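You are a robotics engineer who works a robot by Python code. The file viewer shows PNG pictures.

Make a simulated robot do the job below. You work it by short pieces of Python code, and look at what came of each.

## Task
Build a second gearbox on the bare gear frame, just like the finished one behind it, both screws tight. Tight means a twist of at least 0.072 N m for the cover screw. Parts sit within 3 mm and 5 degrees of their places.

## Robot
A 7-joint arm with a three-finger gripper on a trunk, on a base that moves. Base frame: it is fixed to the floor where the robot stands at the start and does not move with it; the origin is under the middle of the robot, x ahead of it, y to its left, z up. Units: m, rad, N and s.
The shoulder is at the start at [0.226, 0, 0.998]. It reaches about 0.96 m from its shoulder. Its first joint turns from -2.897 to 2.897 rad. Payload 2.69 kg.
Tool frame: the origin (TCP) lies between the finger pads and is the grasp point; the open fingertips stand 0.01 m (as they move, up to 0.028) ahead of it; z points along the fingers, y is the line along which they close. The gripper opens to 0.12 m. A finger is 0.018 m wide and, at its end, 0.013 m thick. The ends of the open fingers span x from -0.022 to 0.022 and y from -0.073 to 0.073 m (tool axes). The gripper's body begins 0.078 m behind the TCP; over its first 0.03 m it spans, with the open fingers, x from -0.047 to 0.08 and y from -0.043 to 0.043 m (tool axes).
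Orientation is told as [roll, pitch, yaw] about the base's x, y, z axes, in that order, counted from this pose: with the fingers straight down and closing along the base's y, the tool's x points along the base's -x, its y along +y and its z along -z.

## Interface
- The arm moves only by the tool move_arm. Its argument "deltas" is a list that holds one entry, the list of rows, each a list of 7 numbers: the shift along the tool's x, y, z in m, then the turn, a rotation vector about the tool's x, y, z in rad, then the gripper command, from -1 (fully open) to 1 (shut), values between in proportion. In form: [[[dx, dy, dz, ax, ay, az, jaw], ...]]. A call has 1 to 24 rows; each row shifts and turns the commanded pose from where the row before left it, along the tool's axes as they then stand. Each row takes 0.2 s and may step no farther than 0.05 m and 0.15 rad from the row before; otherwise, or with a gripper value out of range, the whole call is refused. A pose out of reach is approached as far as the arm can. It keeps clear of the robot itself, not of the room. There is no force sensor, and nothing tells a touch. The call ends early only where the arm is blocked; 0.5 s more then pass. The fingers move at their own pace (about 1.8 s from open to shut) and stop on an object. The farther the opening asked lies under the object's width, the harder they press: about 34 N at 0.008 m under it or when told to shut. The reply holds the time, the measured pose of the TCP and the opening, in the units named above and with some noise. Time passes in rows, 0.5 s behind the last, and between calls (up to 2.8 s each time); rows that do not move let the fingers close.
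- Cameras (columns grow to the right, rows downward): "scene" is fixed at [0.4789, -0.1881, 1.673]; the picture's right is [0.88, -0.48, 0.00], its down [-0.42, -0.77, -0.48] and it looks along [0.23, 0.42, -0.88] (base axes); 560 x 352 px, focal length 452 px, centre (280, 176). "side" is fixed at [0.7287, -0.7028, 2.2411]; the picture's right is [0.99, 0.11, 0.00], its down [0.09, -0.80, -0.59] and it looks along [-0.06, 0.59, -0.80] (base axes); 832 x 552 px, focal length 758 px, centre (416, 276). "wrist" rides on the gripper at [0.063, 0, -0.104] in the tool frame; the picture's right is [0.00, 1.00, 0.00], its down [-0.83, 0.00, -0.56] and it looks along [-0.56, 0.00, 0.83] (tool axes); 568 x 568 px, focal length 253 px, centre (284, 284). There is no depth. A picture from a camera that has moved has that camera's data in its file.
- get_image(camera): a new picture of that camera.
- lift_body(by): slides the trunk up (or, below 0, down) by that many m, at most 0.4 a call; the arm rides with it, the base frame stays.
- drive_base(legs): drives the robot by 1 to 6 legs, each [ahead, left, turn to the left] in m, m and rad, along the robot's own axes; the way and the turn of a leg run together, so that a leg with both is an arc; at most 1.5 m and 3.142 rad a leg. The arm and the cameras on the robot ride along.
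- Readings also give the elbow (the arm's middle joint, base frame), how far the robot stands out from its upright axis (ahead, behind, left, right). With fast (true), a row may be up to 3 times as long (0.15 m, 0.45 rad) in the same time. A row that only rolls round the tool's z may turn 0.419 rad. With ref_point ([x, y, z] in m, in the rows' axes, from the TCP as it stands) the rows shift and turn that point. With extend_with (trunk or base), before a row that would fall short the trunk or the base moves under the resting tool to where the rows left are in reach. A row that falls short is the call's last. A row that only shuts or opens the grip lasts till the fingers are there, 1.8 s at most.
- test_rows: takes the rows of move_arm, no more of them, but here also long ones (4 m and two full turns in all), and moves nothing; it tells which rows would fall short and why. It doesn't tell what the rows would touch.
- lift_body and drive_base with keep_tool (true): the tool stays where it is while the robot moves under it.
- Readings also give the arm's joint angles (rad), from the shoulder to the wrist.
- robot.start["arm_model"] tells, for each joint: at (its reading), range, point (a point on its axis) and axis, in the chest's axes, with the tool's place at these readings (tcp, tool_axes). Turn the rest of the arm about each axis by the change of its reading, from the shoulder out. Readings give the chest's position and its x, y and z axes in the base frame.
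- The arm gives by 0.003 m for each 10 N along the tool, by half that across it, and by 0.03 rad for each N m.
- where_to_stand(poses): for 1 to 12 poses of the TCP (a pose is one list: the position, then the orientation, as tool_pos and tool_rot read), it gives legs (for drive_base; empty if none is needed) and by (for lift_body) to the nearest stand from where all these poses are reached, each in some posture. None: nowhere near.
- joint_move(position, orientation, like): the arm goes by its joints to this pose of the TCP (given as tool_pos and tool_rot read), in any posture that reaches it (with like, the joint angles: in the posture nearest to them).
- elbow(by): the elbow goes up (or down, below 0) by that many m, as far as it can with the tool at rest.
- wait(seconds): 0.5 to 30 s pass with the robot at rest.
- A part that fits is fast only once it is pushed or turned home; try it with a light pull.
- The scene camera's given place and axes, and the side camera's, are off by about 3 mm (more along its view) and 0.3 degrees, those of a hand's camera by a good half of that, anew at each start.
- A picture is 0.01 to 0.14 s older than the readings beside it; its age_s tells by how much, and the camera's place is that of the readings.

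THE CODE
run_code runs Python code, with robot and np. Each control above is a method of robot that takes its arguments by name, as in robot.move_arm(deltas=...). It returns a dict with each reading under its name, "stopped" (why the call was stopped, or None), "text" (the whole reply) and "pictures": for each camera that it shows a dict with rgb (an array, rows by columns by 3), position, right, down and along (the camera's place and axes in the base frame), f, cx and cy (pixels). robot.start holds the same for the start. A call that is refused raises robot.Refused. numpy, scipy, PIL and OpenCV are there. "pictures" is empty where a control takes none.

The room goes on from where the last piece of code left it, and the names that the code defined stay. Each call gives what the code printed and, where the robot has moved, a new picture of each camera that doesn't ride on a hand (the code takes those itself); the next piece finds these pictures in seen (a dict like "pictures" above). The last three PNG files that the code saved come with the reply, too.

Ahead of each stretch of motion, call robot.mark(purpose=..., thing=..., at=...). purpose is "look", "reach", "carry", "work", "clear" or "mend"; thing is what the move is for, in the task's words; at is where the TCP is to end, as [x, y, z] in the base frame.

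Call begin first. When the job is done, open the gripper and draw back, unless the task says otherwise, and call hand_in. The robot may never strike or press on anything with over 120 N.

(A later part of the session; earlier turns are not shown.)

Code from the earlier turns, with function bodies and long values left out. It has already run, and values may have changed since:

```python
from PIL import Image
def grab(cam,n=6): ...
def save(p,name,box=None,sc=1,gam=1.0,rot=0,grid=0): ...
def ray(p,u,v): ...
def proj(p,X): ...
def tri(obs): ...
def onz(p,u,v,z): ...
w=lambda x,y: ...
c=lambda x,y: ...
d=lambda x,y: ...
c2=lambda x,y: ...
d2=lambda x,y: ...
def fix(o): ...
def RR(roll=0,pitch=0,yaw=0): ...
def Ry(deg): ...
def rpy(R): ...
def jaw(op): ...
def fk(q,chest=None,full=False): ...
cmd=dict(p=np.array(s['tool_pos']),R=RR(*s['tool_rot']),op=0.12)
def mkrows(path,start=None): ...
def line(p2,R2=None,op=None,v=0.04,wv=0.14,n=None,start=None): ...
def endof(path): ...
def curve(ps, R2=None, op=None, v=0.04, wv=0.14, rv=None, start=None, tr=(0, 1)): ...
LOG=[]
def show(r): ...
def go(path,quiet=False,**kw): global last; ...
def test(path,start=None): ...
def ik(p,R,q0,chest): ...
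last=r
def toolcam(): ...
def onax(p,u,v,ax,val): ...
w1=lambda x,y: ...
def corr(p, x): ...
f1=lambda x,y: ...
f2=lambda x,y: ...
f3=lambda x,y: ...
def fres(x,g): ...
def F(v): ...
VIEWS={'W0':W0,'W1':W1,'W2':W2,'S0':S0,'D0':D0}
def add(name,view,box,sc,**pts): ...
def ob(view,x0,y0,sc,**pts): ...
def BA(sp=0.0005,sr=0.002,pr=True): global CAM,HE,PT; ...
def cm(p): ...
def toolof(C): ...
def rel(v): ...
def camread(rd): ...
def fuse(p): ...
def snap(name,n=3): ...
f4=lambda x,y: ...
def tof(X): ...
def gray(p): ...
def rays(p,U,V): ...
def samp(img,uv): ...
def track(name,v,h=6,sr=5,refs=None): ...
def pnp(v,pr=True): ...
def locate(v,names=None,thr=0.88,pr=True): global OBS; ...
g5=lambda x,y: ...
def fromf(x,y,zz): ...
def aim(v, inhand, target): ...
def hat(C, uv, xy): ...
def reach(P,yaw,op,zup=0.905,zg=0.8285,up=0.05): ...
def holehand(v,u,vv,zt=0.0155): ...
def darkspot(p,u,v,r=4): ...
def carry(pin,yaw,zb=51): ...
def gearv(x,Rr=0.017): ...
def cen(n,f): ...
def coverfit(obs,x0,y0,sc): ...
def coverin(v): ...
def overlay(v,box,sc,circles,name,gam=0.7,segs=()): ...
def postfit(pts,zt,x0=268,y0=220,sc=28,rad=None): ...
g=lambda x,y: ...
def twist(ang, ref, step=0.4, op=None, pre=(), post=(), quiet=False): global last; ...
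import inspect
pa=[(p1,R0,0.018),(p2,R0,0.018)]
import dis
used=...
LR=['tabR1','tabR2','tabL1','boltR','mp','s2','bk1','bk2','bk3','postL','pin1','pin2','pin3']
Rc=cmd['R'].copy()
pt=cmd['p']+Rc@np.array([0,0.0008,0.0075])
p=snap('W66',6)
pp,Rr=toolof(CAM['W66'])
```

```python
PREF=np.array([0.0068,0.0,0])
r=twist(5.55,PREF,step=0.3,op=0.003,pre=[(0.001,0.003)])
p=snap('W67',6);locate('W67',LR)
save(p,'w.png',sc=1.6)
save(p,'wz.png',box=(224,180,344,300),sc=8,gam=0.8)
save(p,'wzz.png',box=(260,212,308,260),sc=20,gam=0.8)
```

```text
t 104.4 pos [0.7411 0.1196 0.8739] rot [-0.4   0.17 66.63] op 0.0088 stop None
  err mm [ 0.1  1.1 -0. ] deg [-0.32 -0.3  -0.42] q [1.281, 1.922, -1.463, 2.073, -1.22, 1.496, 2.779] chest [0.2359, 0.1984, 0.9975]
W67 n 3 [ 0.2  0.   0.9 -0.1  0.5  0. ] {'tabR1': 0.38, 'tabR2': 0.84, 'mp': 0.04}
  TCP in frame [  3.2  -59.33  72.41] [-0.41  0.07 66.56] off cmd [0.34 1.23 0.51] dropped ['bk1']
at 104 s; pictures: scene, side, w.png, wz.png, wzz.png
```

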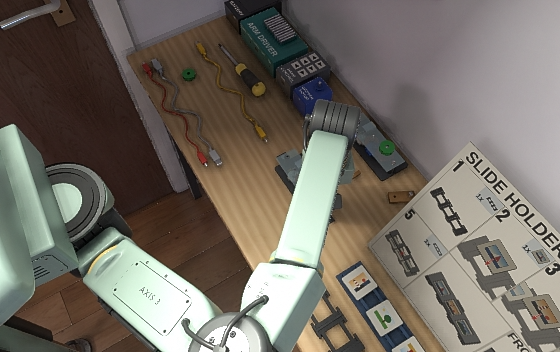

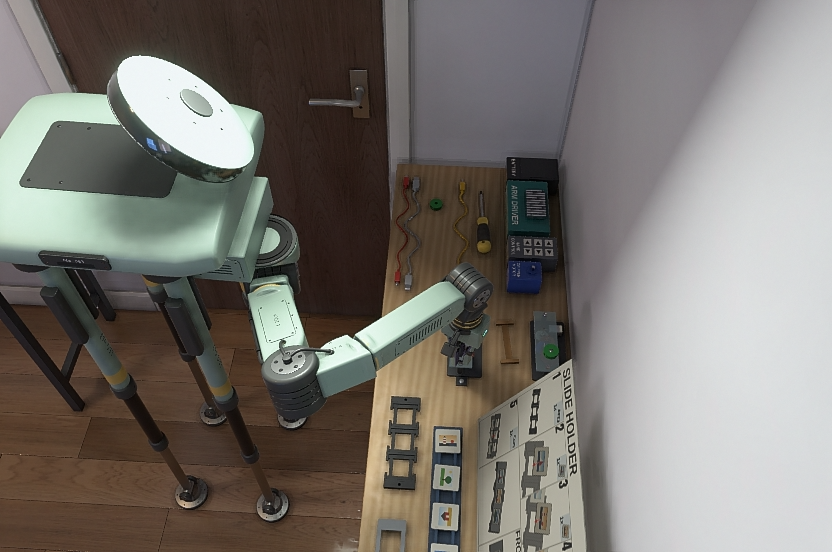

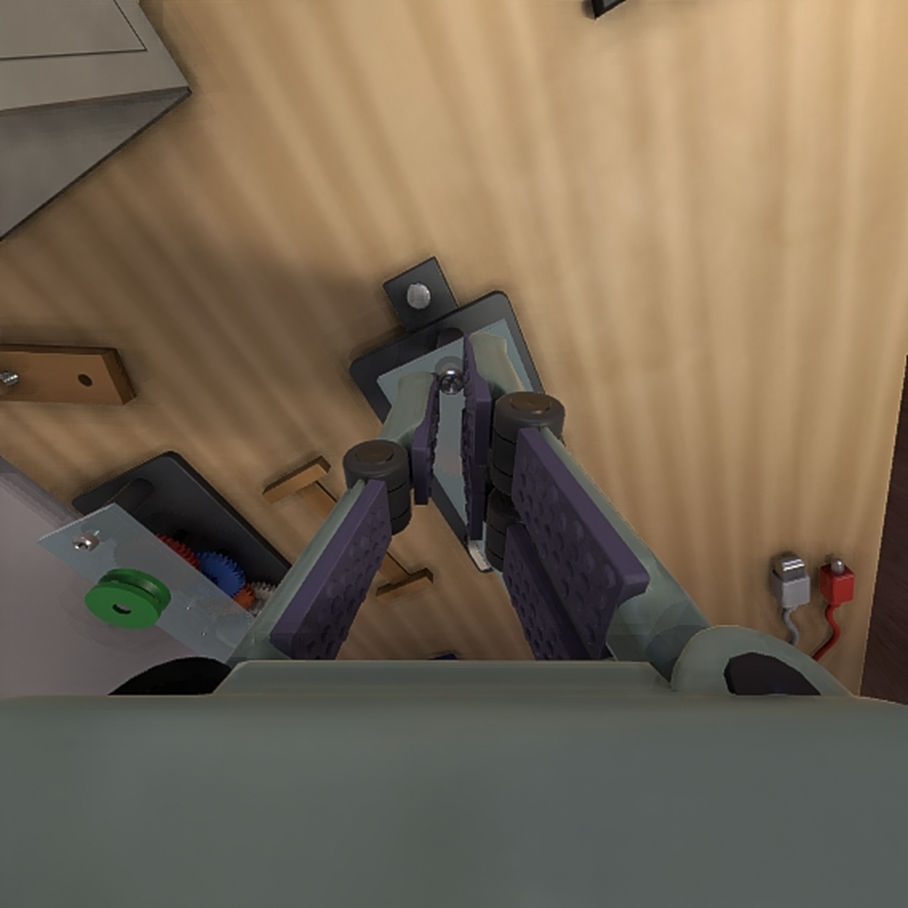

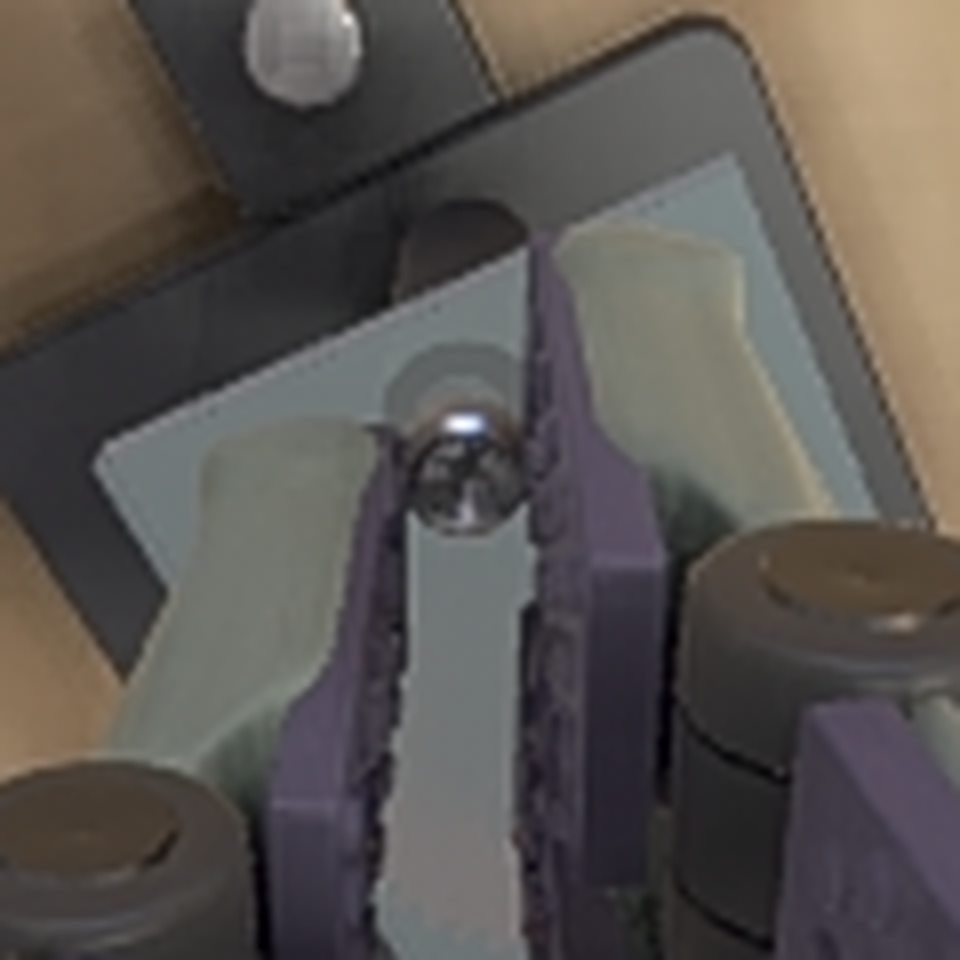

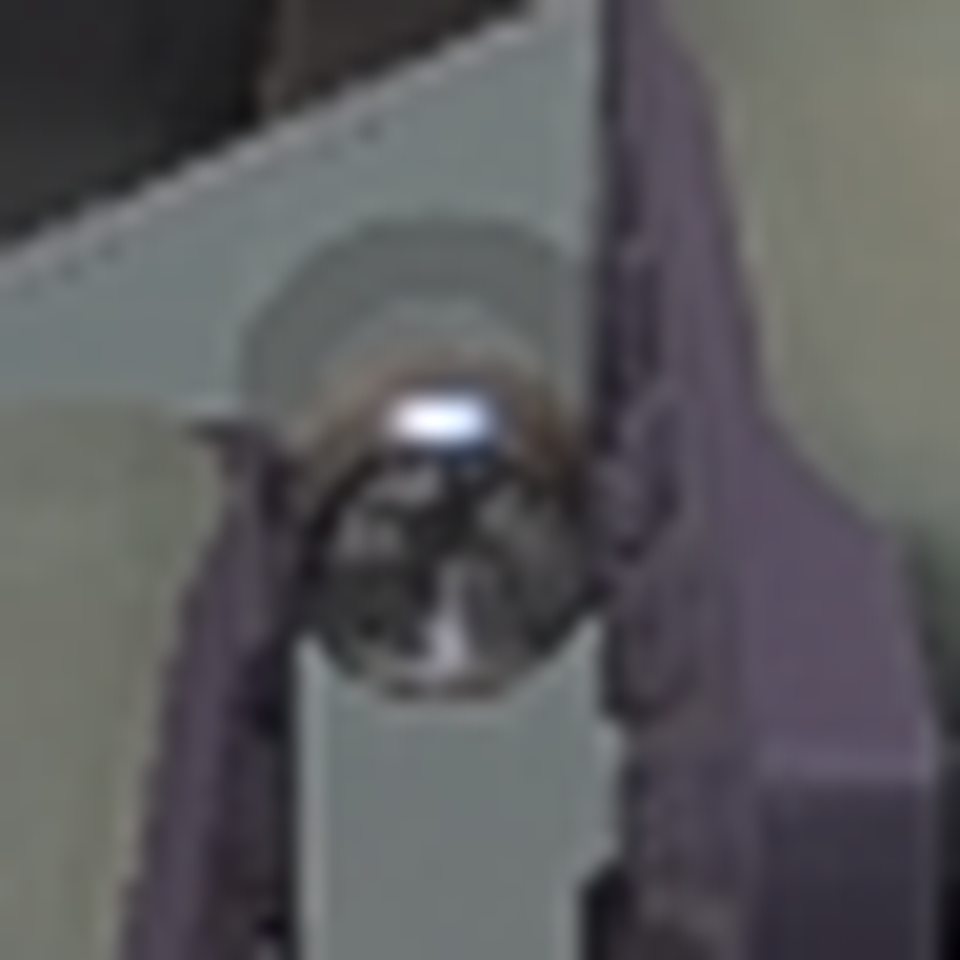

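```python
def back(ang,dz=0.0,op=0.014):
    return twist(-ang,PREF,step=0.4,op=op,pre=[(0,op)],post=[(dz,op)] if dz else [])
def fwd(ang,push=0.0008,op=0.003,step=0.33):
    return twist(ang,PREF,step=step,op=op,pre=[(0,op)]+([(push,op)] if push else []))
back(5.55)
p=snap('W68',6);locate('W68',LR)
save(p,'a.png',box=(260,212,308,260),sc=20,gam=0.8)
fwd(5.5)
p=snap('W69',6);locate('W69',LR)
save(p,'b.png',box=(260,212,308,260),sc=20,gam=0.8)
print(cmd['p'])
```

```text
Traceback (most recent call last):
  File "code102", line 5, in <module>
    back(5.55)
    ~~~~^^^^^^
  File "code102", line 2, in back
    return twist(-ang,PREF,step=0.4,op=op,pre=[(0,op)],post=[(dz,op)] if dz else [])
  File "code86", line 8, in twist
    r=robot.move_arm(deltas=[rows],ref_point=[float(x) for x in ref]);last=r
Refused: row 2 steps farther than a row can; nothing moved
at 104 s; pictures: scene, side
```

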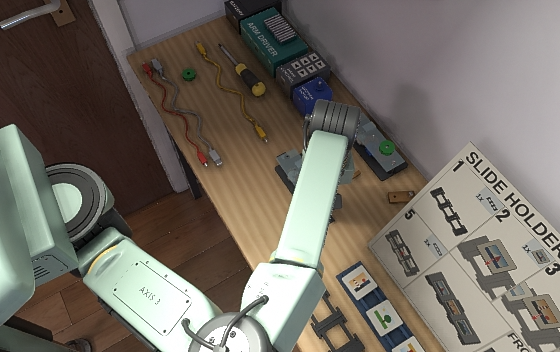

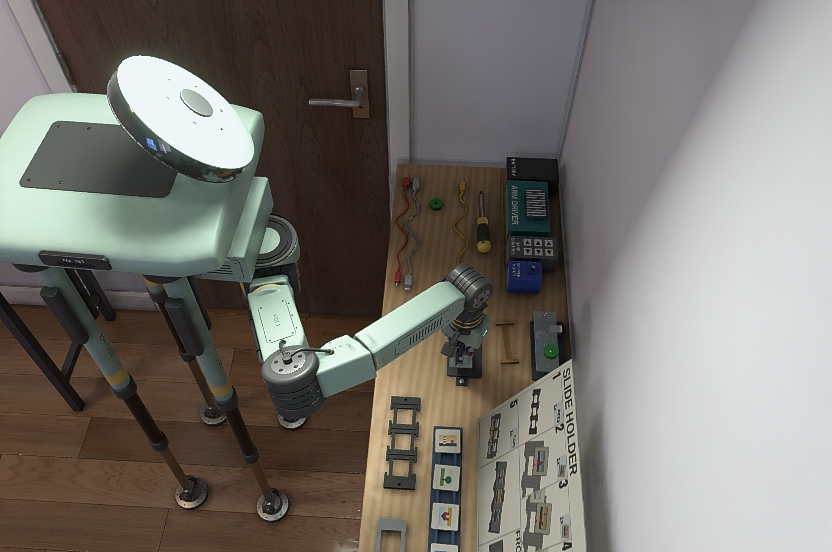

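```python
def back(ang,dz=0.0,op=0.014):
    return twist(-ang,PREF,step=0.293,op=op,pre=[(0,op)],post=[(dz,op)] if dz else [])
def fwd(ang,push=0.0008,op=0.003,step=0.293):
    return twist(ang,PREF,step=step,op=op,pre=[(0,op)]+([(push,op)] if push else []))
back(5.55)
p=snap('W68',6);locate('W68',LR)
save(p,'a.png',box=(260,212,308,260),sc=20,gam=0.8)
hh=p['rgb']
print(cmd['p'])
```

```text
t 109.1 pos [0.745  0.1154 0.8741] rot [ 0.11 -0.06 25.15] op 0.0135 stop None
  err mm [0.5 0.3 0.2] deg [ 0.13 -0.    0.11] q [1.241, 1.7, -1.337, 2.053, -1.346, 1.716, -2.735] chest [0.2361, 0.1979, 0.9954]
W68 n 5 [ 1.9  0.9  0.3  0.5 -1.8 -5.6] {'tabR1': 0.65, 'tabR2': 0.22, 'tabL1': 0.53, 'postL': 0.1, 'pin3': 0.44}
  TCP in frame [  6.36 -62.58  73.61] [-0.22 -0.06 25.27] off cmd [0.14 1.51 1.71] dropped ['boltR']
[0.7445 0.1151 0.8739]
at 109 s; pictures: scene, side, a.png
```

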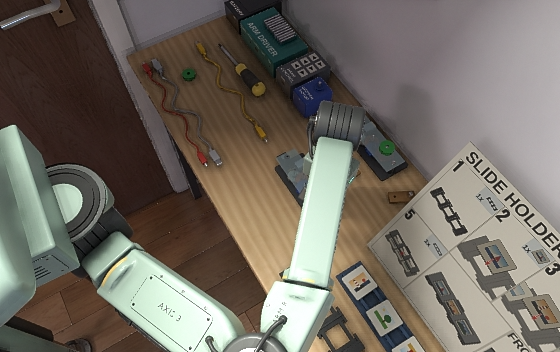

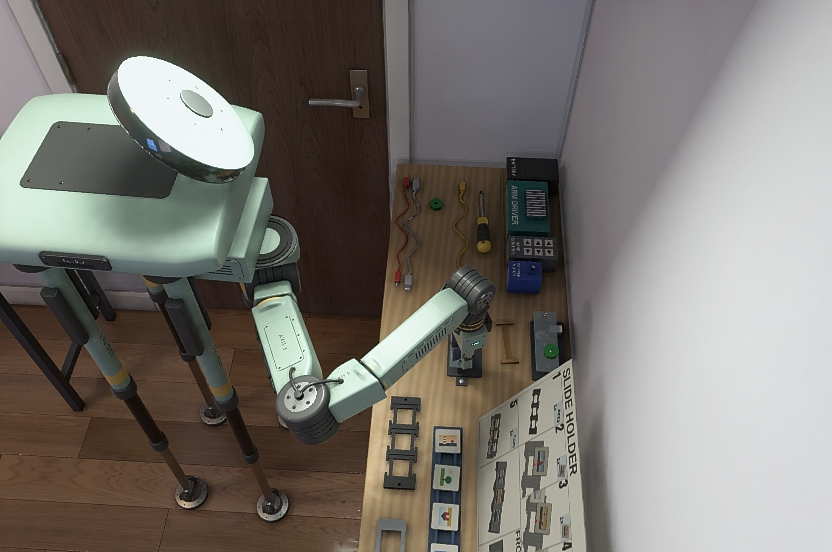

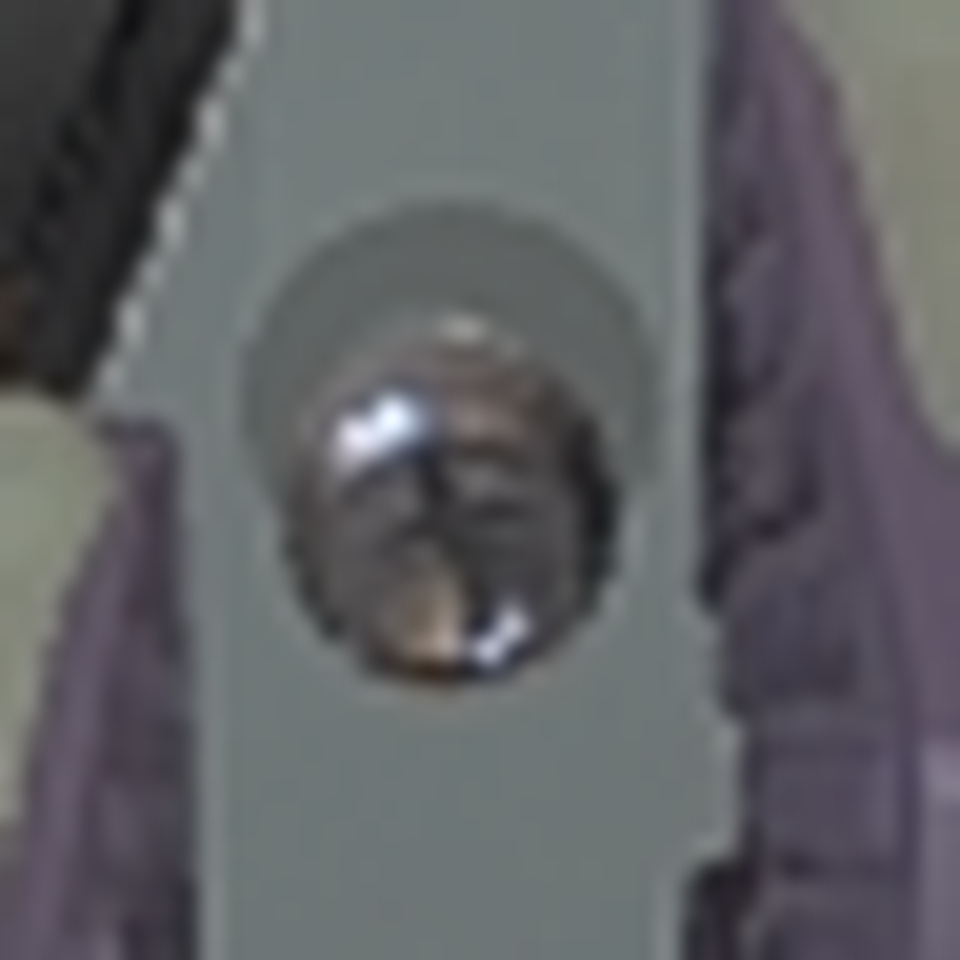

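```python
def edges(name,u0=None):
    g=VIEWS[name]['rgb'].mean(2)
    # post disk: top edge; head: lower edge
    best=None
    us=np.arange(279,287)
    def sub(pr,i):
        a,b,c_=pr[i-1],pr[i],pr[i+1];return i+0.5*(a-c_)/(a-2*b+c_)
    tops=[];bots=[]
    for u in us:
        col=g[:,u];dv=np.diff(col)
        i=214+np.argmin(dv[214:226]);tops.append(sub(dv,i)+1)
        j=252
        while j>232 and col[j]>0.86*np.median(col[252:256]): j-=1
        i=j-1+np.argmax(dv[j-1:j+2]);bots.append(sub(dv,i)+1)
    tops=np.array(tops);bots=np.array(bots)
    t=np.sort(tops)[:4].mean();b=np.sort(bots)[-4:].mean()
    print(name,'post top edge %.2f head low edge %.2f diff %.2f'%(t,b,b-t));return b-t
for n_ in ['W65','W66','W68']: edges(n_)
NW=69
def strip(names,fn='a.png',box=(262,214,304,256),sc=11):
    ims=[]
    for n_ in names:
        save(VIEWS[n_],'t.png',box=box,sc=sc,gam=0.8);ims.append(Image.open('t.png').copy())
    W=Image.new('RGB',(ims[0].width*min(3,len(ims)),ims[0].height*((len(ims)+2)//3)))
    for i,im in enumerate(ims): W.paste(im,((i%3)*im.width,(i//3)*im.height))
    import os;os.remove('t.png');W.save(fn)
names=['W68']
for k_ in range(2):
    fwd(5.5,push=0.00045)
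    back(5.5)
    n_='W%d'%NW;NW+=1;snap(n_,6);edges(n_);names.append(n_)
locate(n_,LR)
strip(names);print(cmd['p'])
```

```text
W65 post top edge 218.18 head low edge 241.13 diff 22.95
W66 post top edge 222.02 head low edge 246.78 diff 24.77
W68 post top edge 222.08 head low edge 246.37 diff 24.29
t 114.2 pos [0.7416 0.1193 0.8729] rot [-0.23  0.11 69.73] op 0.009 stop None
  err mm [ 0.9  0.6 -0.6] deg [-0.19 -0.18 -0.19] q [1.279, 1.906, -1.463, 2.075, -1.23, 1.501, 2.73] chest [0.2352, 0.1972, 0.9998]
t 119.0 pos [0.7448 0.1145 0.8731] rot [ 0.    0.06 25.04] op 0.0137 stop None
  err mm [ 0.3 -0.6 -0.4] deg [-0.02  0.05 -0.01] q [1.241, 1.696, -1.347, 2.056, -1.353, 1.707, -2.731] chest [0.2355, 0.1978, 1.0006]
W69 post top edge 222.50 head low edge 246.23 diff 23.73
t 124.3 pos [0.7424 0.1184 0.8732] rot [-0.23  0.11 69.79] op 0.0088 stop None
  err mm [ 1.7 -0.3  0.2] deg [-0.19 -0.18 -0.13] q [1.279, 1.911, -1.464, 2.075, -1.227, 1.499, 2.728] chest [0.2353, 0.198, 0.997]
t 128.9 pos [0.7445 0.1147 0.8725] rot [ 0.29  0.   25.32] op 0.0136 stop None
  err mm [-0.  -0.4 -0.5] deg [0.26 0.12 0.28] q [1.229, 1.639, -1.314, 2.059, -1.386, 1.761, -2.724] chest [0.2341, 0.1965, 1.0002]
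W70 post top edge 223.01 head low edge 246.20 diff 23.19
W70 n 7 [ 1.8  1.9  0.3  1.2 -2.5 -4.3] {'tabR1': 0.66, 'tabR2': 0.34, 'tabL1': 0.6, 'postL': 0.4, 'pin1': 0.34, 'pin2': 0.56, 'pin3': 0.12}
  TCP in frame [  6.12 -62.08  72.65] [-0.03 -0.08 25.34] off cmd [-0.12  2.    1.65] dropped ['boltR']
[0.7445 0.1151 0.873 ]
at 129 s; pictures: scene, side, a.png
```

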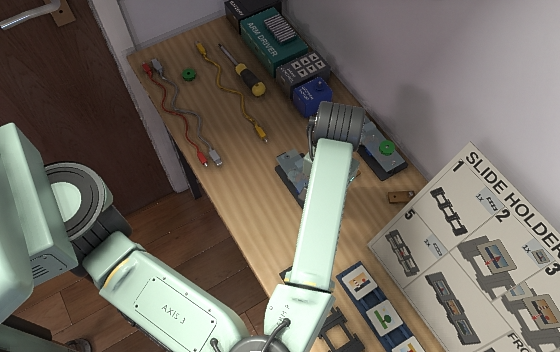

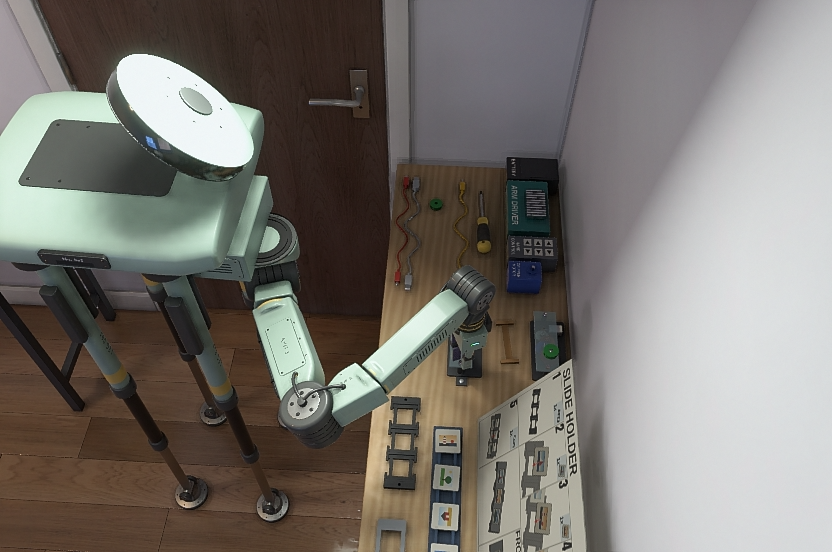

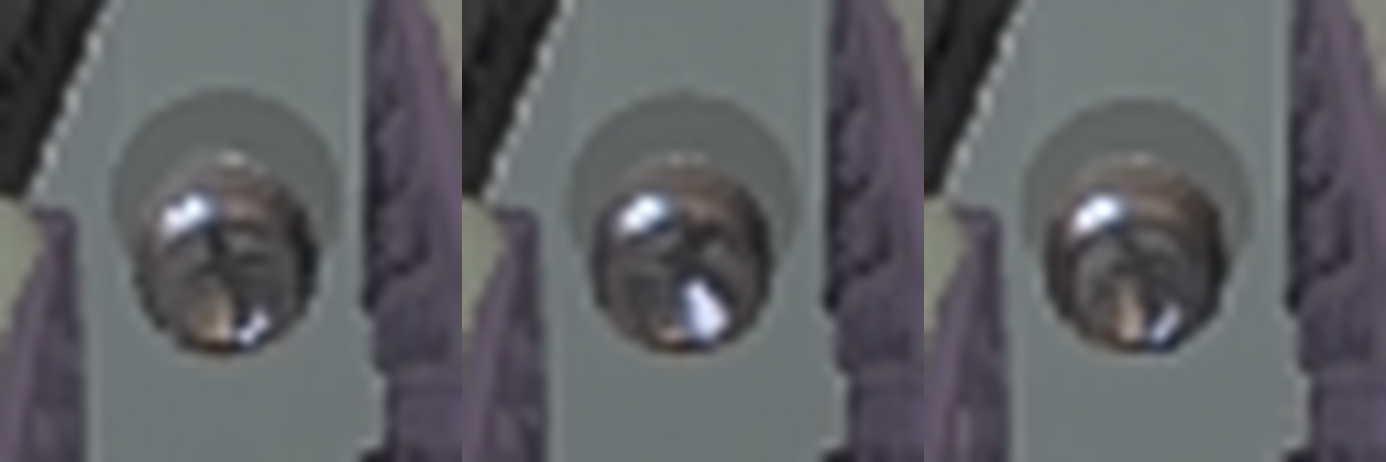

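```python
for k_ in range(3):
    fwd(5.5,push=0.00045)
    back(5.5)
    n_='W%d'%NW;NW+=1;snap(n_,6);edges(n_);names.append(n_)
locate(n_,LR)
strip(names);print(cmd['p'])
save(VIEWS[n_],'w.png',sc=1.6)
```

```text
t 134.0 pos [0.7415 0.1193 0.8717] rot [-0.4   0.29 69.5 ] op 0.0088 stop None
  err mm [ 0.8  0.6 -0.9] deg [-0.41 -0.28 -0.42] q [1.279, 1.915, -1.468, 2.077, -1.229, 1.494, 2.731] chest [0.2351, 0.1971, 0.9997]
t 138.6 pos [0.7438 0.1161 0.8723] rot [-0.17 -0.34 25.15] op 0.0139 stop None
  err mm [-0.7  1.  -0.3] deg [-0.01 -0.38  0.11] q [1.23, 1.639, -1.312, 2.063, -1.389, 1.759, -2.721] chest [0.235, 0.1972, 0.9995]
W71 post top edge 222.67 head low edge 245.30 diff 22.63
t 143.9 pos [0.7409 0.1195 0.8729] rot [-0.11 -0.11 69.9 ] op 0.0087 stop None
  err mm [0.2 0.8 0.8] deg [ 0.07 -0.15 -0.02] q [1.283, 1.953, -1.487, 2.073, -1.197, 1.456, 2.709] chest [0.2357, 0.199, 0.9975]
t 148.6 pos [0.7448 0.1147 0.8722] rot [ 0.06  0.   25.32] op 0.0138 stop None
  err mm [ 0.3 -0.4  0.1] deg [0.05 0.02 0.28] q [1.234, 1.665, -1.326, 2.058, -1.37, 1.74, -2.73] chest [0.2356, 0.1989, 0.9972]
W72 post top edge 224.01 head low edge 246.30 diff 22.29
t 153.8 pos [0.7407 0.1179 0.8706] rot [-0.11 -0.11 69.67] op 0.0089 stop None
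  err mm [ 0.  -0.8 -1.1] deg [ 0.07 -0.15 -0.25] q [1.283, 1.915, -1.468, 2.073, -1.22, 1.491, 2.723] chest [0.2357, 0.199, 0.9978]
t 158.5 pos [0.7447 0.117  0.8726] rot [-0.11 -0.29 25.5 ] op 0.0136 stop None
  err mm [0.2 1.9 0.9] deg [ 0.02 -0.31  0.45] q [1.232, 1.658, -1.318, 2.061, -1.375, 1.749, -2.728] chest [0.2352, 0.1989, 0.9954]
W73 post top edge 222.96 head low edge 245.45 diff 22.49
W73 n 6 [ 1.4  1.   0.7  0.7 -3.2 -3.4] {'tabR1': 0.63, 'tabR2': 0.22, 'tabL1': 0.49, 'postL': 0.13, 'pin1': 0.44, 'pin3': 0.35}
  TCP in frame [  6.2  -61.36  71.58] [-0.37 -0.29 25.5 ] off cmd [-0.08  2.72  1.93] dropped ['boltR', 'bk1']
[0.7445 0.1151 0.8717]
at 159 s; pictures: scene, side, a.png, w.png
```

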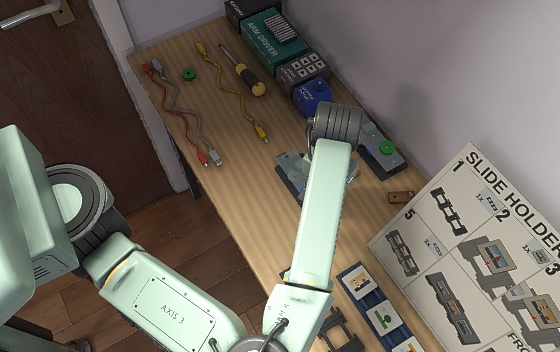

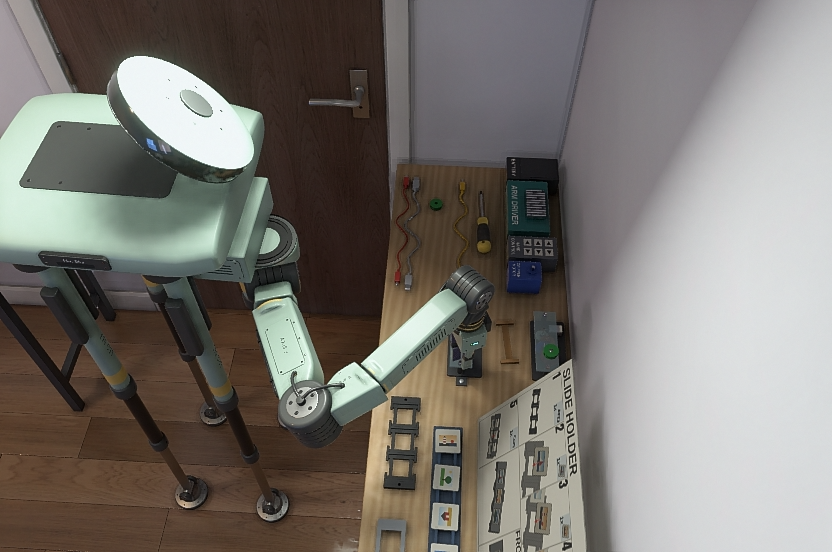

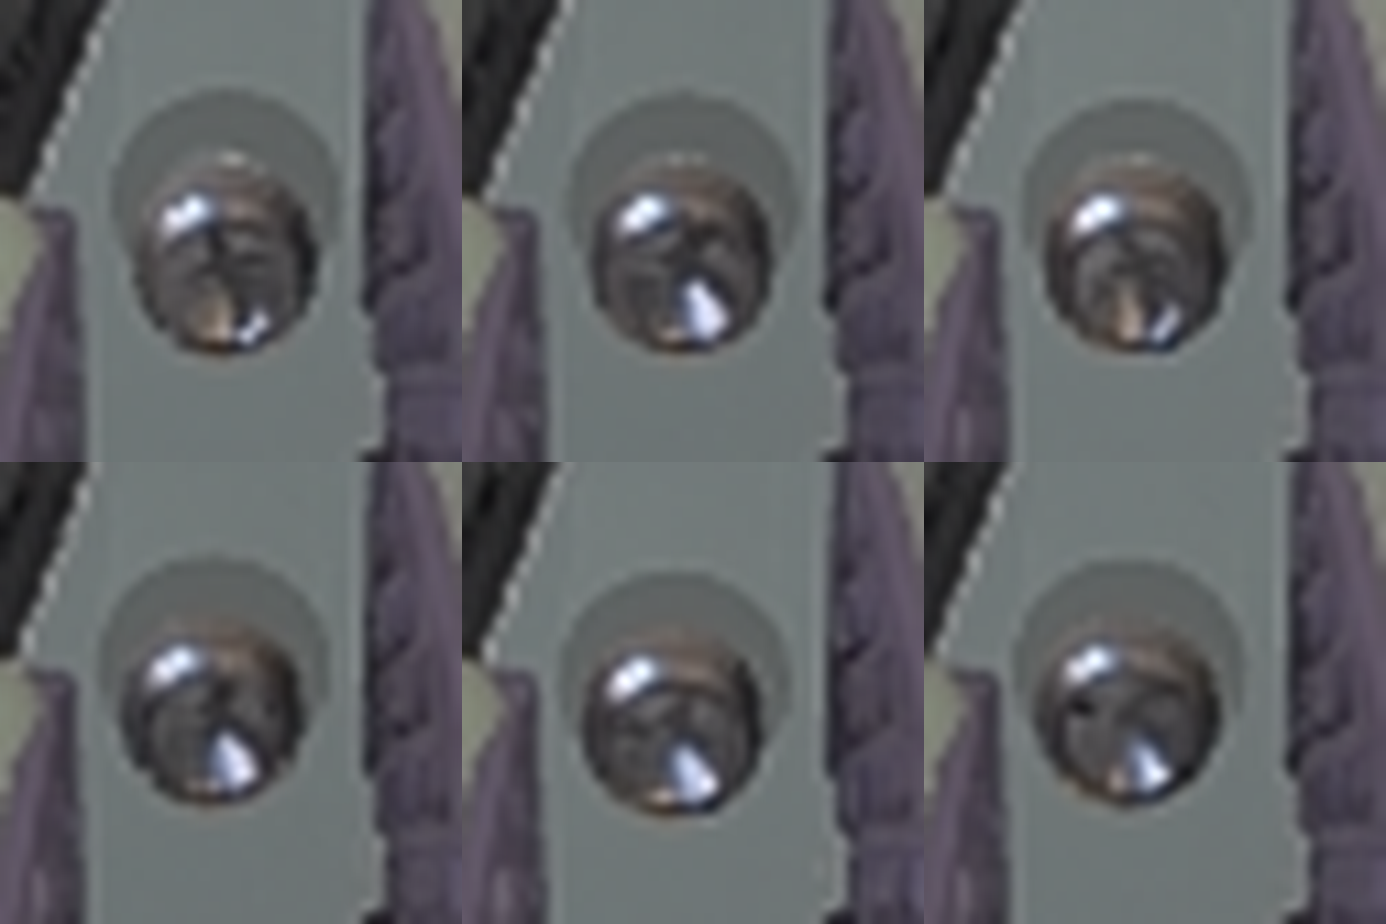

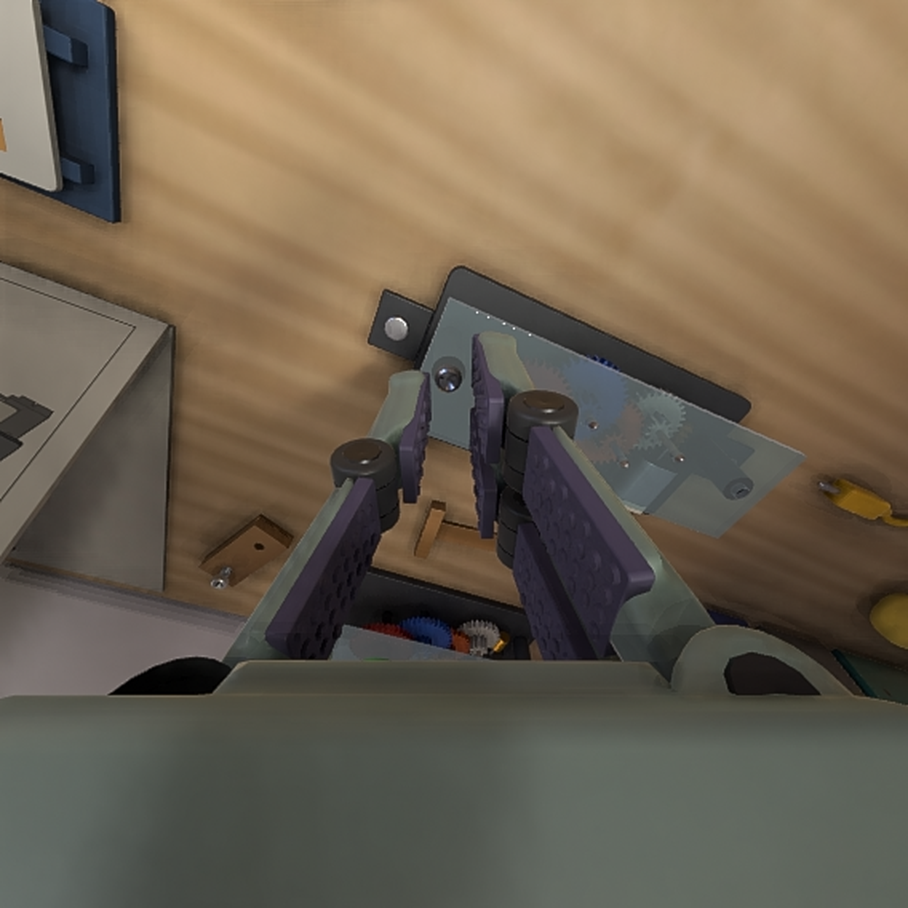

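```python
twist(0.0001,PREF,step=0.29,op=0.003,pre=[(0.0006,0.014),(0,0.003)])
snap('W74',10);edges('W74');locate('W74',LR)
twist(0.785,PREF,step=0.2,op=0.003)
snap('W75',10);locate('W75',LR)
strip(['W66','W74','W75'],box=(266,222,298,254),sc=14)
```

```text
t 159.6 pos [0.7443 0.1157 0.8714] rot [-0.11 -0.17 25.21] op 0.0085 stop None
  err mm [-0.2  0.6  0.3] deg [-0.03 -0.2   0.17] q [1.234, 1.656, -1.319, 2.059, -1.375, 1.747, -2.726] chest [0.2352, 0.1988, 0.9955]
W74 post top edge 223.87 head low edge 246.31 diff 22.44
W74 n 8 [ 1.6  1.6 -0.   1.4 -4.4 -1.1] {'tabR1': 0.99, 'tabR2': 0.11, 'tabL1': 0.93, 'bk2': 0.55, 'postL': 0.53, 'pin1': 0.26, 'pin2': 0.34, 'pin3': 0.14}
  TCP in frame [  6.18 -62.2   71.19] [-0.31 -0.23 25.03] off cmd [-0.06  1.88  2.14] dropped ['boltR', 'bk1']
t 160.9 pos [0.7428 0.1103 0.8711] rot [  0.06   0.23 -19.82] op 0.0085 stop None
  err mm [-1.9  0.4  0. ] deg [0.13 0.2  0.11] q [1.257, 1.716, -1.354, 2.056, -1.337, 1.693, -1.965] chest [0.2349, 0.1989, 0.9955]
W75 n 3 [ 0.8  0.4 -1.2 -1.   2.2 -7. ] {'tabR1': 0.28, 'postL': 0.05, 'pin3': 0.11}
  TCP in frame [  4.21 -66.77  71.85] [ -0.09   0.05 -19.49] off cmd [-2.05  2.42  2.8 ] dropped []
at 161 s; pictures: scene, side, a.png
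```

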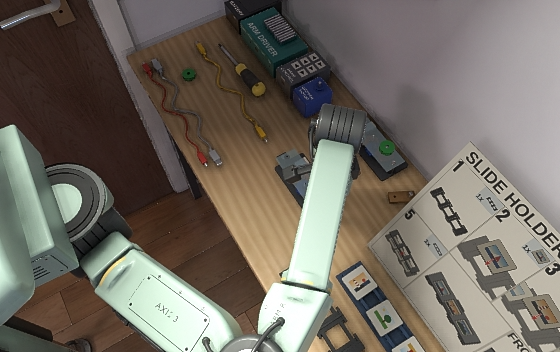

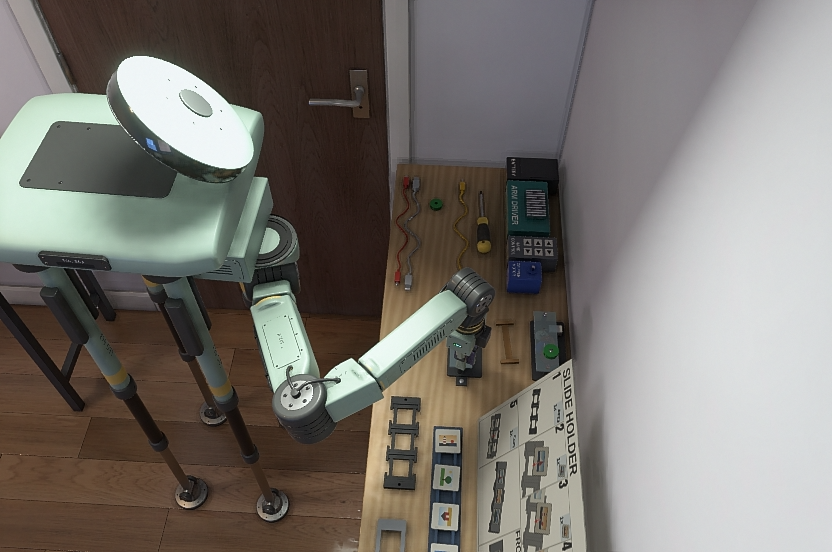

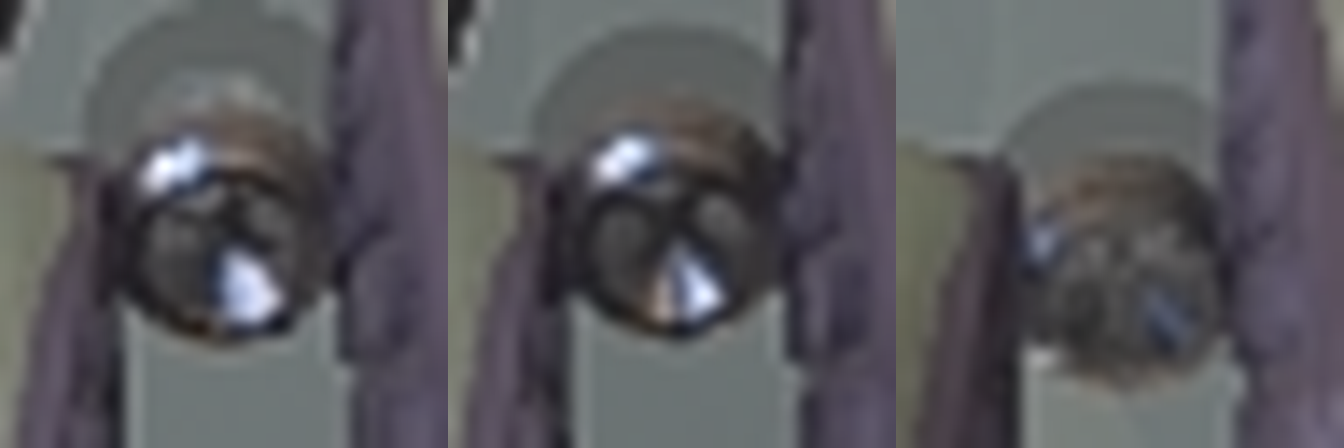

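```python
pz0=cmd['p'].copy()
go(line(pz0+[0,0,0.0065],n=3))
snap('W76',10);locate('W76',LR)
strip(['W74','W75','W76'],box=(256,212,308,264),sc=9)
def shift(a,b,box):
    import cv2
    A=VIEWS[a]['rgb'].mean(2).astype(np.float32);B=VIEWS[b]['rgb'].mean(2).astype(np.float32)
    x0,y0,x1,y1=box
    Wm=np.array([[1,0,x0],[0,1,y0]],np.float32)
    cc,Wm=cv2.findTransformECC(A[y0:y1,x0:x1].copy(),B,Wm,cv2.MOTION_TRANSLATION,(3,100,1e-6),None,3)
    return np.round([Wm[0,2]-x0,Wm[1,2]-y0,cc],3)
save(VIEWS['W76'],'w.png',sc=1.6)
print(toolof(CAM['W76'])[0]-toolof(CAM['W75'])[0],VIEWS['W76']['position']-VIEWS['W75']['position'])
```

```text
t 161.6 pos [0.7428 0.1102 0.8711] rot [  0.     0.34 -19.94] op 0.0085 stop None
  err mm [-1.9  0.3 -6.5] deg [0.12 0.32 0.  ] q [1.257, 1.717, -1.354, 2.054, -1.333, 1.695, -1.963] chest [0.2357, 0.1988, 0.9951]
W76 n 3 [ 1.2  0.4 -0.8 -1.3  1.4 -4.9] {'tabR1': 0.35, 'postL': 0.04, 'pin3': 0.13}
  TCP in frame [  4.26 -66.9   71.79] [ -0.1    0.18 -19.74] off cmd [-1.99  2.3  -3.76] dropped []
[ 0.0001 -0.0001 -0.0001] [ 0.     -0.0003  0.0003]
at 162 s; pictures: scene, side, a.png, w.png
```

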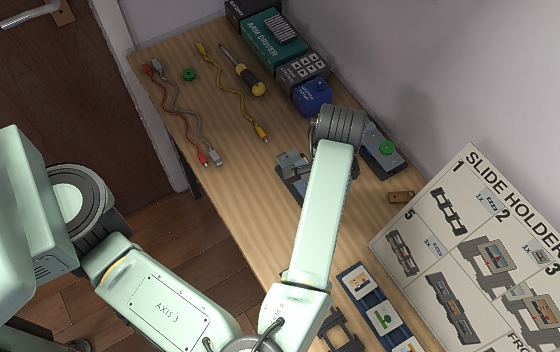

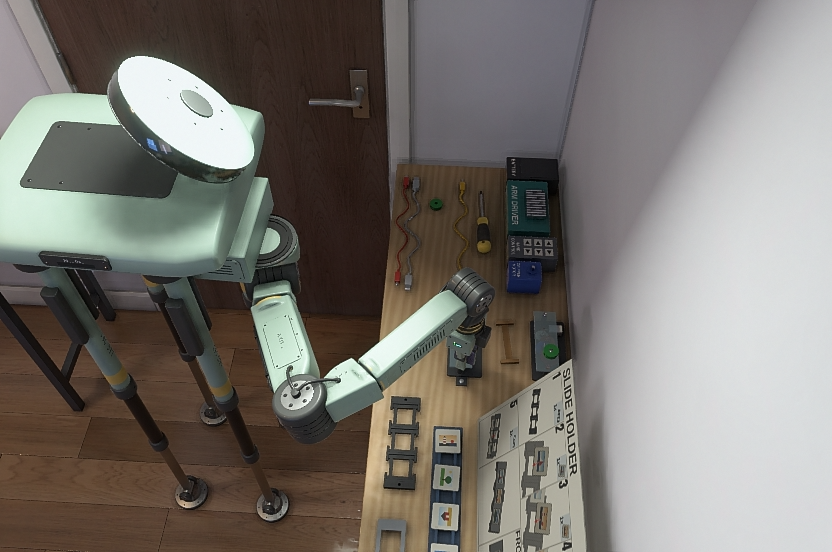

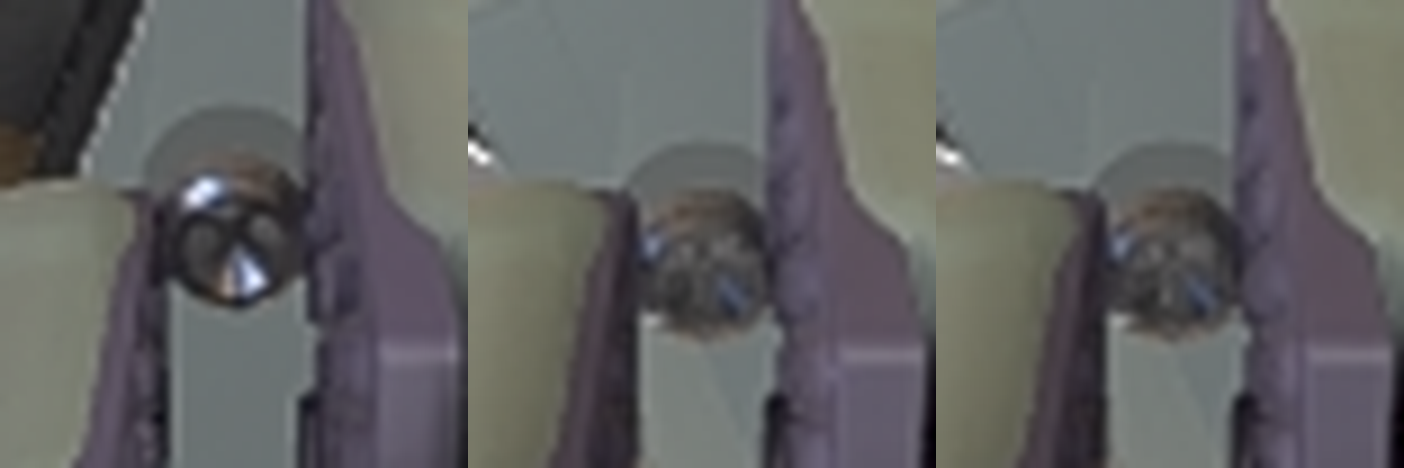

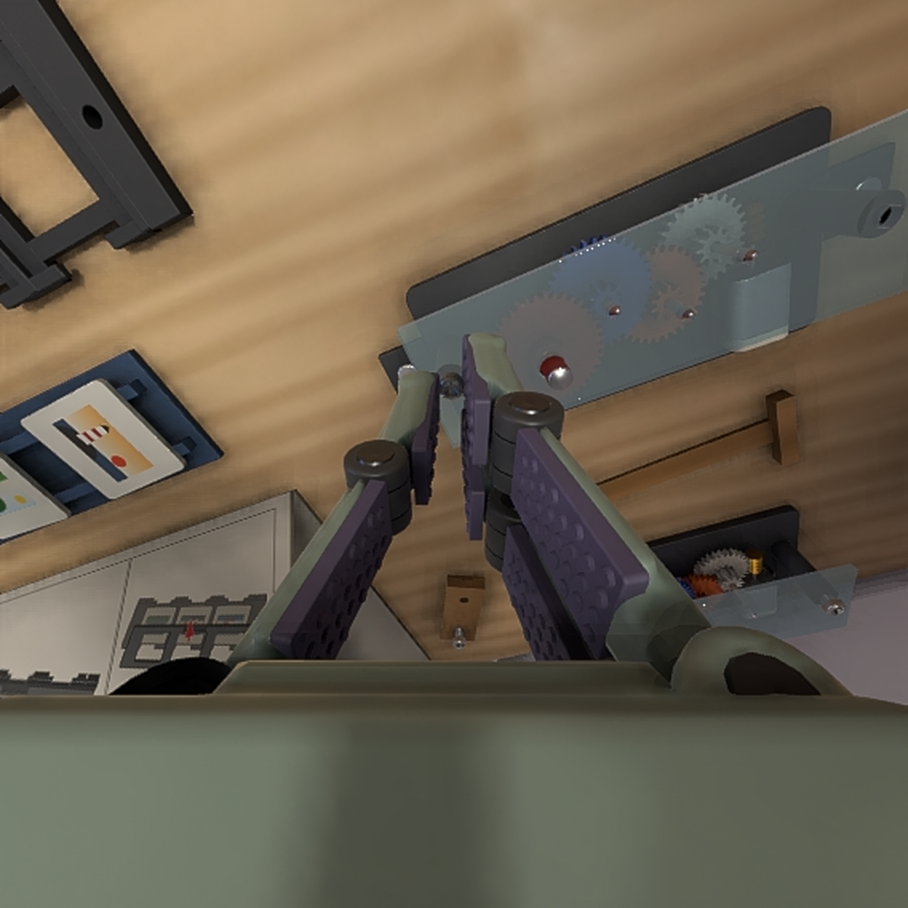

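```python
for c_,r_ in LOG:
    if c_['p'][0]>0.8 or (70<r_['t']<90): print(r_['t'],np.round(c_['p'],4),np.round(np.degrees(rpy(c_['R'])),1),c_['op'],'|',r_['tool_pos'],r_['opening'],r_['joint angles'],r_['elbow'])
print({k:np.round(v,4) for k,v in PT.items()})
print([(k,np.round(v['cmd']['p'],3).tolist()) for k,v in VIEWS.items() if 'cmd' in v and v['cmd']['p'][0]>0.8])
print(robot.start['arm_model'])
```

```text
61.2 [0.8381 0.1997 0.8335] [  0.    0.  -81.8] 0.057 | [0.8385, 0.2017, 0.8325] 0.0568 [0.892, 1.721, -1.513, 1.78, -1.414, 1.597, -0.817] [0.5859, -0.0579, 1.0533]
62.7 [0.8381 0.1997 0.8335] [  0.    0.  -81.8] 0.04 | [0.8383, 0.2015, 0.8325] 0.048 [0.892, 1.721, -1.513, 1.78, -1.412, 1.597, -0.817] [0.5859, -0.0579, 1.0533]
72.8 [0.8935 0.069  0.872 ] [-0.  0.  0.] 0.018 | [0.8943, 0.0701, 0.871] 0.0188 [0.967, 1.707, -1.442, 1.461, -1.445, 1.712, -2.628] [0.5648, -0.0755, 1.05]
73.9 [0.8943 0.0629 0.8448] [-0.  0.  0.] 0.016 | [0.8941, 0.0631, 0.842] 0.0156 [0.979, 1.672, -1.473, 1.473, -1.478, 1.676, -2.637] [0.5656, -0.0812, 1.038]
74.6 [0.8943 0.0629 0.8448] [-0.  0.  0.] 0.004 | [0.894, 0.0631, 0.8422] 0.0052 [0.979, 1.672, -1.473, 1.473, -1.477, 1.676, -2.637] [0.5655, -0.0791, 1.0361]
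76.0 [0.8903 0.0679 0.8748] [-0.  0.  0.] 0.004 | [0.8907, 0.0685, 0.8732] 0.0052 [0.977, 1.714, -1.438, 1.475, -1.44, 1.714, -2.625] [0.5629, -0.0762, 1.052]
78.1 [0.74   0.1107 0.8945] [ 0.  0. 25.] 0.004 | [0.7394, 0.1115, 0.8941] 0.0052 [1.244, 1.695, -1.283, 2.051, -1.325, 1.768, -2.728] [0.4839, -0.1306, 1.0515]
79.1 [0.7405 0.1112 0.8845] [ 0.  0. 25.] 0.004 | [0.74, 0.1125, 0.8841] 0.0052 [1.246, 1.682, -1.302, 2.058, -1.344, 1.756, -2.728] [0.481, -0.1329, 1.0493]
79.9 [0.7406 0.1119 0.881 ] [ 0.  0. 25.] 0.004 | [0.7413, 0.1121, 0.8819] 0.0052 [1.244, 1.679, -1.309, 2.059, -1.351, 1.752, -2.726] [0.4851, -0.131, 1.0443]
80.7 [0.7406 0.1116 0.878 ] [ 0.  0. 25.] 0.004 | [0.741, 0.1131, 0.8816] 0.0052 [1.246, 1.679, -1.309, 2.063, -1.353, 1.751, -2.724] [0.4815, -0.129, 1.0463]
81.4 [0.7409 0.11   0.8796] [ 0.  0. 25.] 0.004 | [0.7408, 0.1124, 0.8814] 0.0052 [1.246, 1.677, -1.309, 2.059, -1.349, 1.751, -2.73] [0.4812, -0.1281, 1.0451]
83.8 [0.7382 0.1124 0.8796] [   0.     0.  -135.4] 0.004 | [0.739, 0.1131, 0.8818] 0.0046 [1.302, 1.916, -1.445, 2.07, -1.208, 1.51, 0.0] [0.4552, -0.1212, 1.1249]
85.8 [0.7406 0.1114 0.8796] [ 0.   0.  64.1] 0.004 | [0.7405, 0.1129, 0.8806] 0.0046 [1.3, 1.979, -1.482, 2.059, -1.168, 1.461, 2.779] [0.4574, -0.1108, 1.1423]
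86.4 [0.7406 0.1114 0.8776] [ 0.   0.  64.1] 0.004 | [0.7393, 0.1127, 0.8773] 0.0046 [1.3, 1.958, -1.478, 2.065, -1.185, 1.468, 2.78] [0.4583, -0.1128, 1.1398]
87.2 [0.7406 0.1114 0.8746] [ 0.   0.  64.1] 0.004 | [0.7402, 0.113, 0.8754] 0.0046 [1.297, 1.957, -1.484, 2.065, -1.19, 1.464, 2.78] [0.4583, -0.1128, 1.1398]
{'Rt': array([0.8353, 0.4969, 0.859 ]), 'bk1': array([0.8877, 0.0805, 0.8109]), 'bk2': array([0.9386, 0.0569, 0.8109]), 'bk3': array([0.8782, 0.0599, 0.8113]), 'blue': array([0.6366, 0.0823, 0.8143]), 'boltL': array([0.7355, 0.267 , 0.8076]), 'boltR': array([0.7437, 0.0909, 0.8075]), 'cH': array([0.8496, 0.1697, 0.8111]), 'cL': array([0.8285, 0.2651, 0.8119]), 'cR': array([0.8474, 0.1346, 0.8112]), 'cc1': array([0.803 , 0.2708, 0.8114]), 'cc2': array([0.851 , 0.2776, 0.8124]), 'cc3': array([0.8249, 0.1214, 0.8121]), 'cc4': array([0.8725, 0.1291, 0.8127]), 'ctl': array([0.8241, 0.5535, 0.824 ]), 'g1': array([0.5972, 0.3157, 0.8108]), 'g2': array([0.6091, 0.3163, 0.8114]), 'gb': array([0.8269, 0.4788, 0.8033]), 'grip': array([0.8238, 0.5282, 0.8306]), 'h1': array([0.8296, 0.229 , 0.8117]), 'h2': array([0.8427, 0.2127, 0.8117]), 'h3': array([0.8361, 0.1904, 0.8111]), 'lift': array([0.8252, 0.4961, 0.8307]), 'mcap': array([0.7683, 0.2279, 0.8214]), 'mfront': array([0.682 , 0.4595, 0.8149]), 'mline': array([0.6696, 0.4797, 0.8159]), 'mp': array([0.9267, 0.156 , 0.858 ]), 'mrear': array([0.6676, 0.4829, 0.8119]), 'orange': array([0.6352, 0.1652, 0.8141]), 'pin1': array([0.7302, 0.2088, 0.8471]), 'pin2': array([0.7414, 0.1913, 0.8471]), 'pin3': array([0.7327, 0.1699, 0.8468]), 'pin4': array([0.7442, 0.1474, 0.8389]), 'postL': array([0.7326, 0.245 , 0.8418]), 'postR': array([0.7386, 0.1128, 0.8415]), 'pul': array([0.6449, 0.5866, 0.8151]), 'r1': array([0.5701, 0.3358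, 0.8123]), 'r2': array([0.5828, 0.3402, 0.8155]), 'rt': array([0.5764, 0.3267, 0.8095]), 'rw1': array([0.776 , 0.2353, 0.8122]), 'rw2': array([0.777 , 0.2205, 0.8132]), 's1': array([0.8937, 0.0651, 0.822 ]), 's2': array([0.9226, 0.0511, 0.8218]), 'shaft': array([0.7443, 0.1473, 0.8556]), 'sw1': array([0.7696, 0.2395, 0.8126]), 'sw2': array([0.7705, 0.2158, 0.8121]), 'tabL1': array([0.7233, 0.2759, 0.8041]), 'tabL2': array([0.7469, 0.2767, 0.8047]), 'tabR1': array([0.7325, 0.0813, 0.8048]), 'tabR2': array([0.7559, 0.0834, 0.806 ]), 'wend': array([0.6936, 0.4401, 0.8111]), 'white': array([0.6647, 0.315 , 0.8146]), 'yt': array([0.7229, 0.3191, 0.8079])}
[('W40', [0.838, 0.2, 0.834]), ('W41', [0.838, 0.2, 0.834]), ('W48', [0.894, 0.069, 0.872]), ('W49', [0.894, 0.063, 0.845]), ('W50', [0.894, 0.063, 0.845]), ('W51', [0.89, 0.068, 0.875])]
{'at': [0.5243, 2.02406, -0.81769, 1.92388, -0.81088, 2.00992, -1.38248], 'range': [[-2.86234, 2.86234], [-1.15192, 2.16421], [-2.56563, 2.56563], [0.03491, 2.56563], [-2.86234, 2.86234], [-2.00713, 2.00713], [-3.00197, 3.00197]], 'point': [[0.1, 0.0, 0.1], [0.1, 0.0, 0.0], [0.1841, -0.0486, 0.0473], [0.3839, -0.1345, 0.1793], [0.3914, -0.0374, 0.2503], [0.3499, 0.1802, 0.3545], [0.3499, 0.1802, 0.2845]], 'axis': [[0.0, 0.0, -1.0], [-0.5006, -0.8657, 0.0], [0.7782, -0.4501, 0.4379], [-0.619, -0.4321, 0.6559], [-0.1697, 0.8889, 0.4255], [-0.9823, -0.1875, -0.0001], [0.0001, 0.0003, -1.0]], 'slides': [False, False, False, False, False, False, False], 'tcp': [0.3499, 0.1803, 0.1191], 'tool_axes': [[-1.0, -0.0004, -0.0001], [-0.0004, 1.0, 0.0003], [0.0001, 0.0003, -1.0]]}
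at 162 s; pictures: none, as the robot has not moved
```

```python
save(VIEWS['W48'],'a.png',sc=1.6)
sd=grab('side',8);save(sd,'b.png',box=(400,270,620,490),sc=5)
sn=grab('scene',8);save(sn,'c.png',box=(280,90,560,352),sc=4)
print([k for k in VIEWS if not k.startswith('W')], [k for k in CAM if not k.startswith('W')])
```

```text
['S0', 'D0'] ['S0', 'D0']
at 162 s; pictures: a.png, b.png, c.png
```

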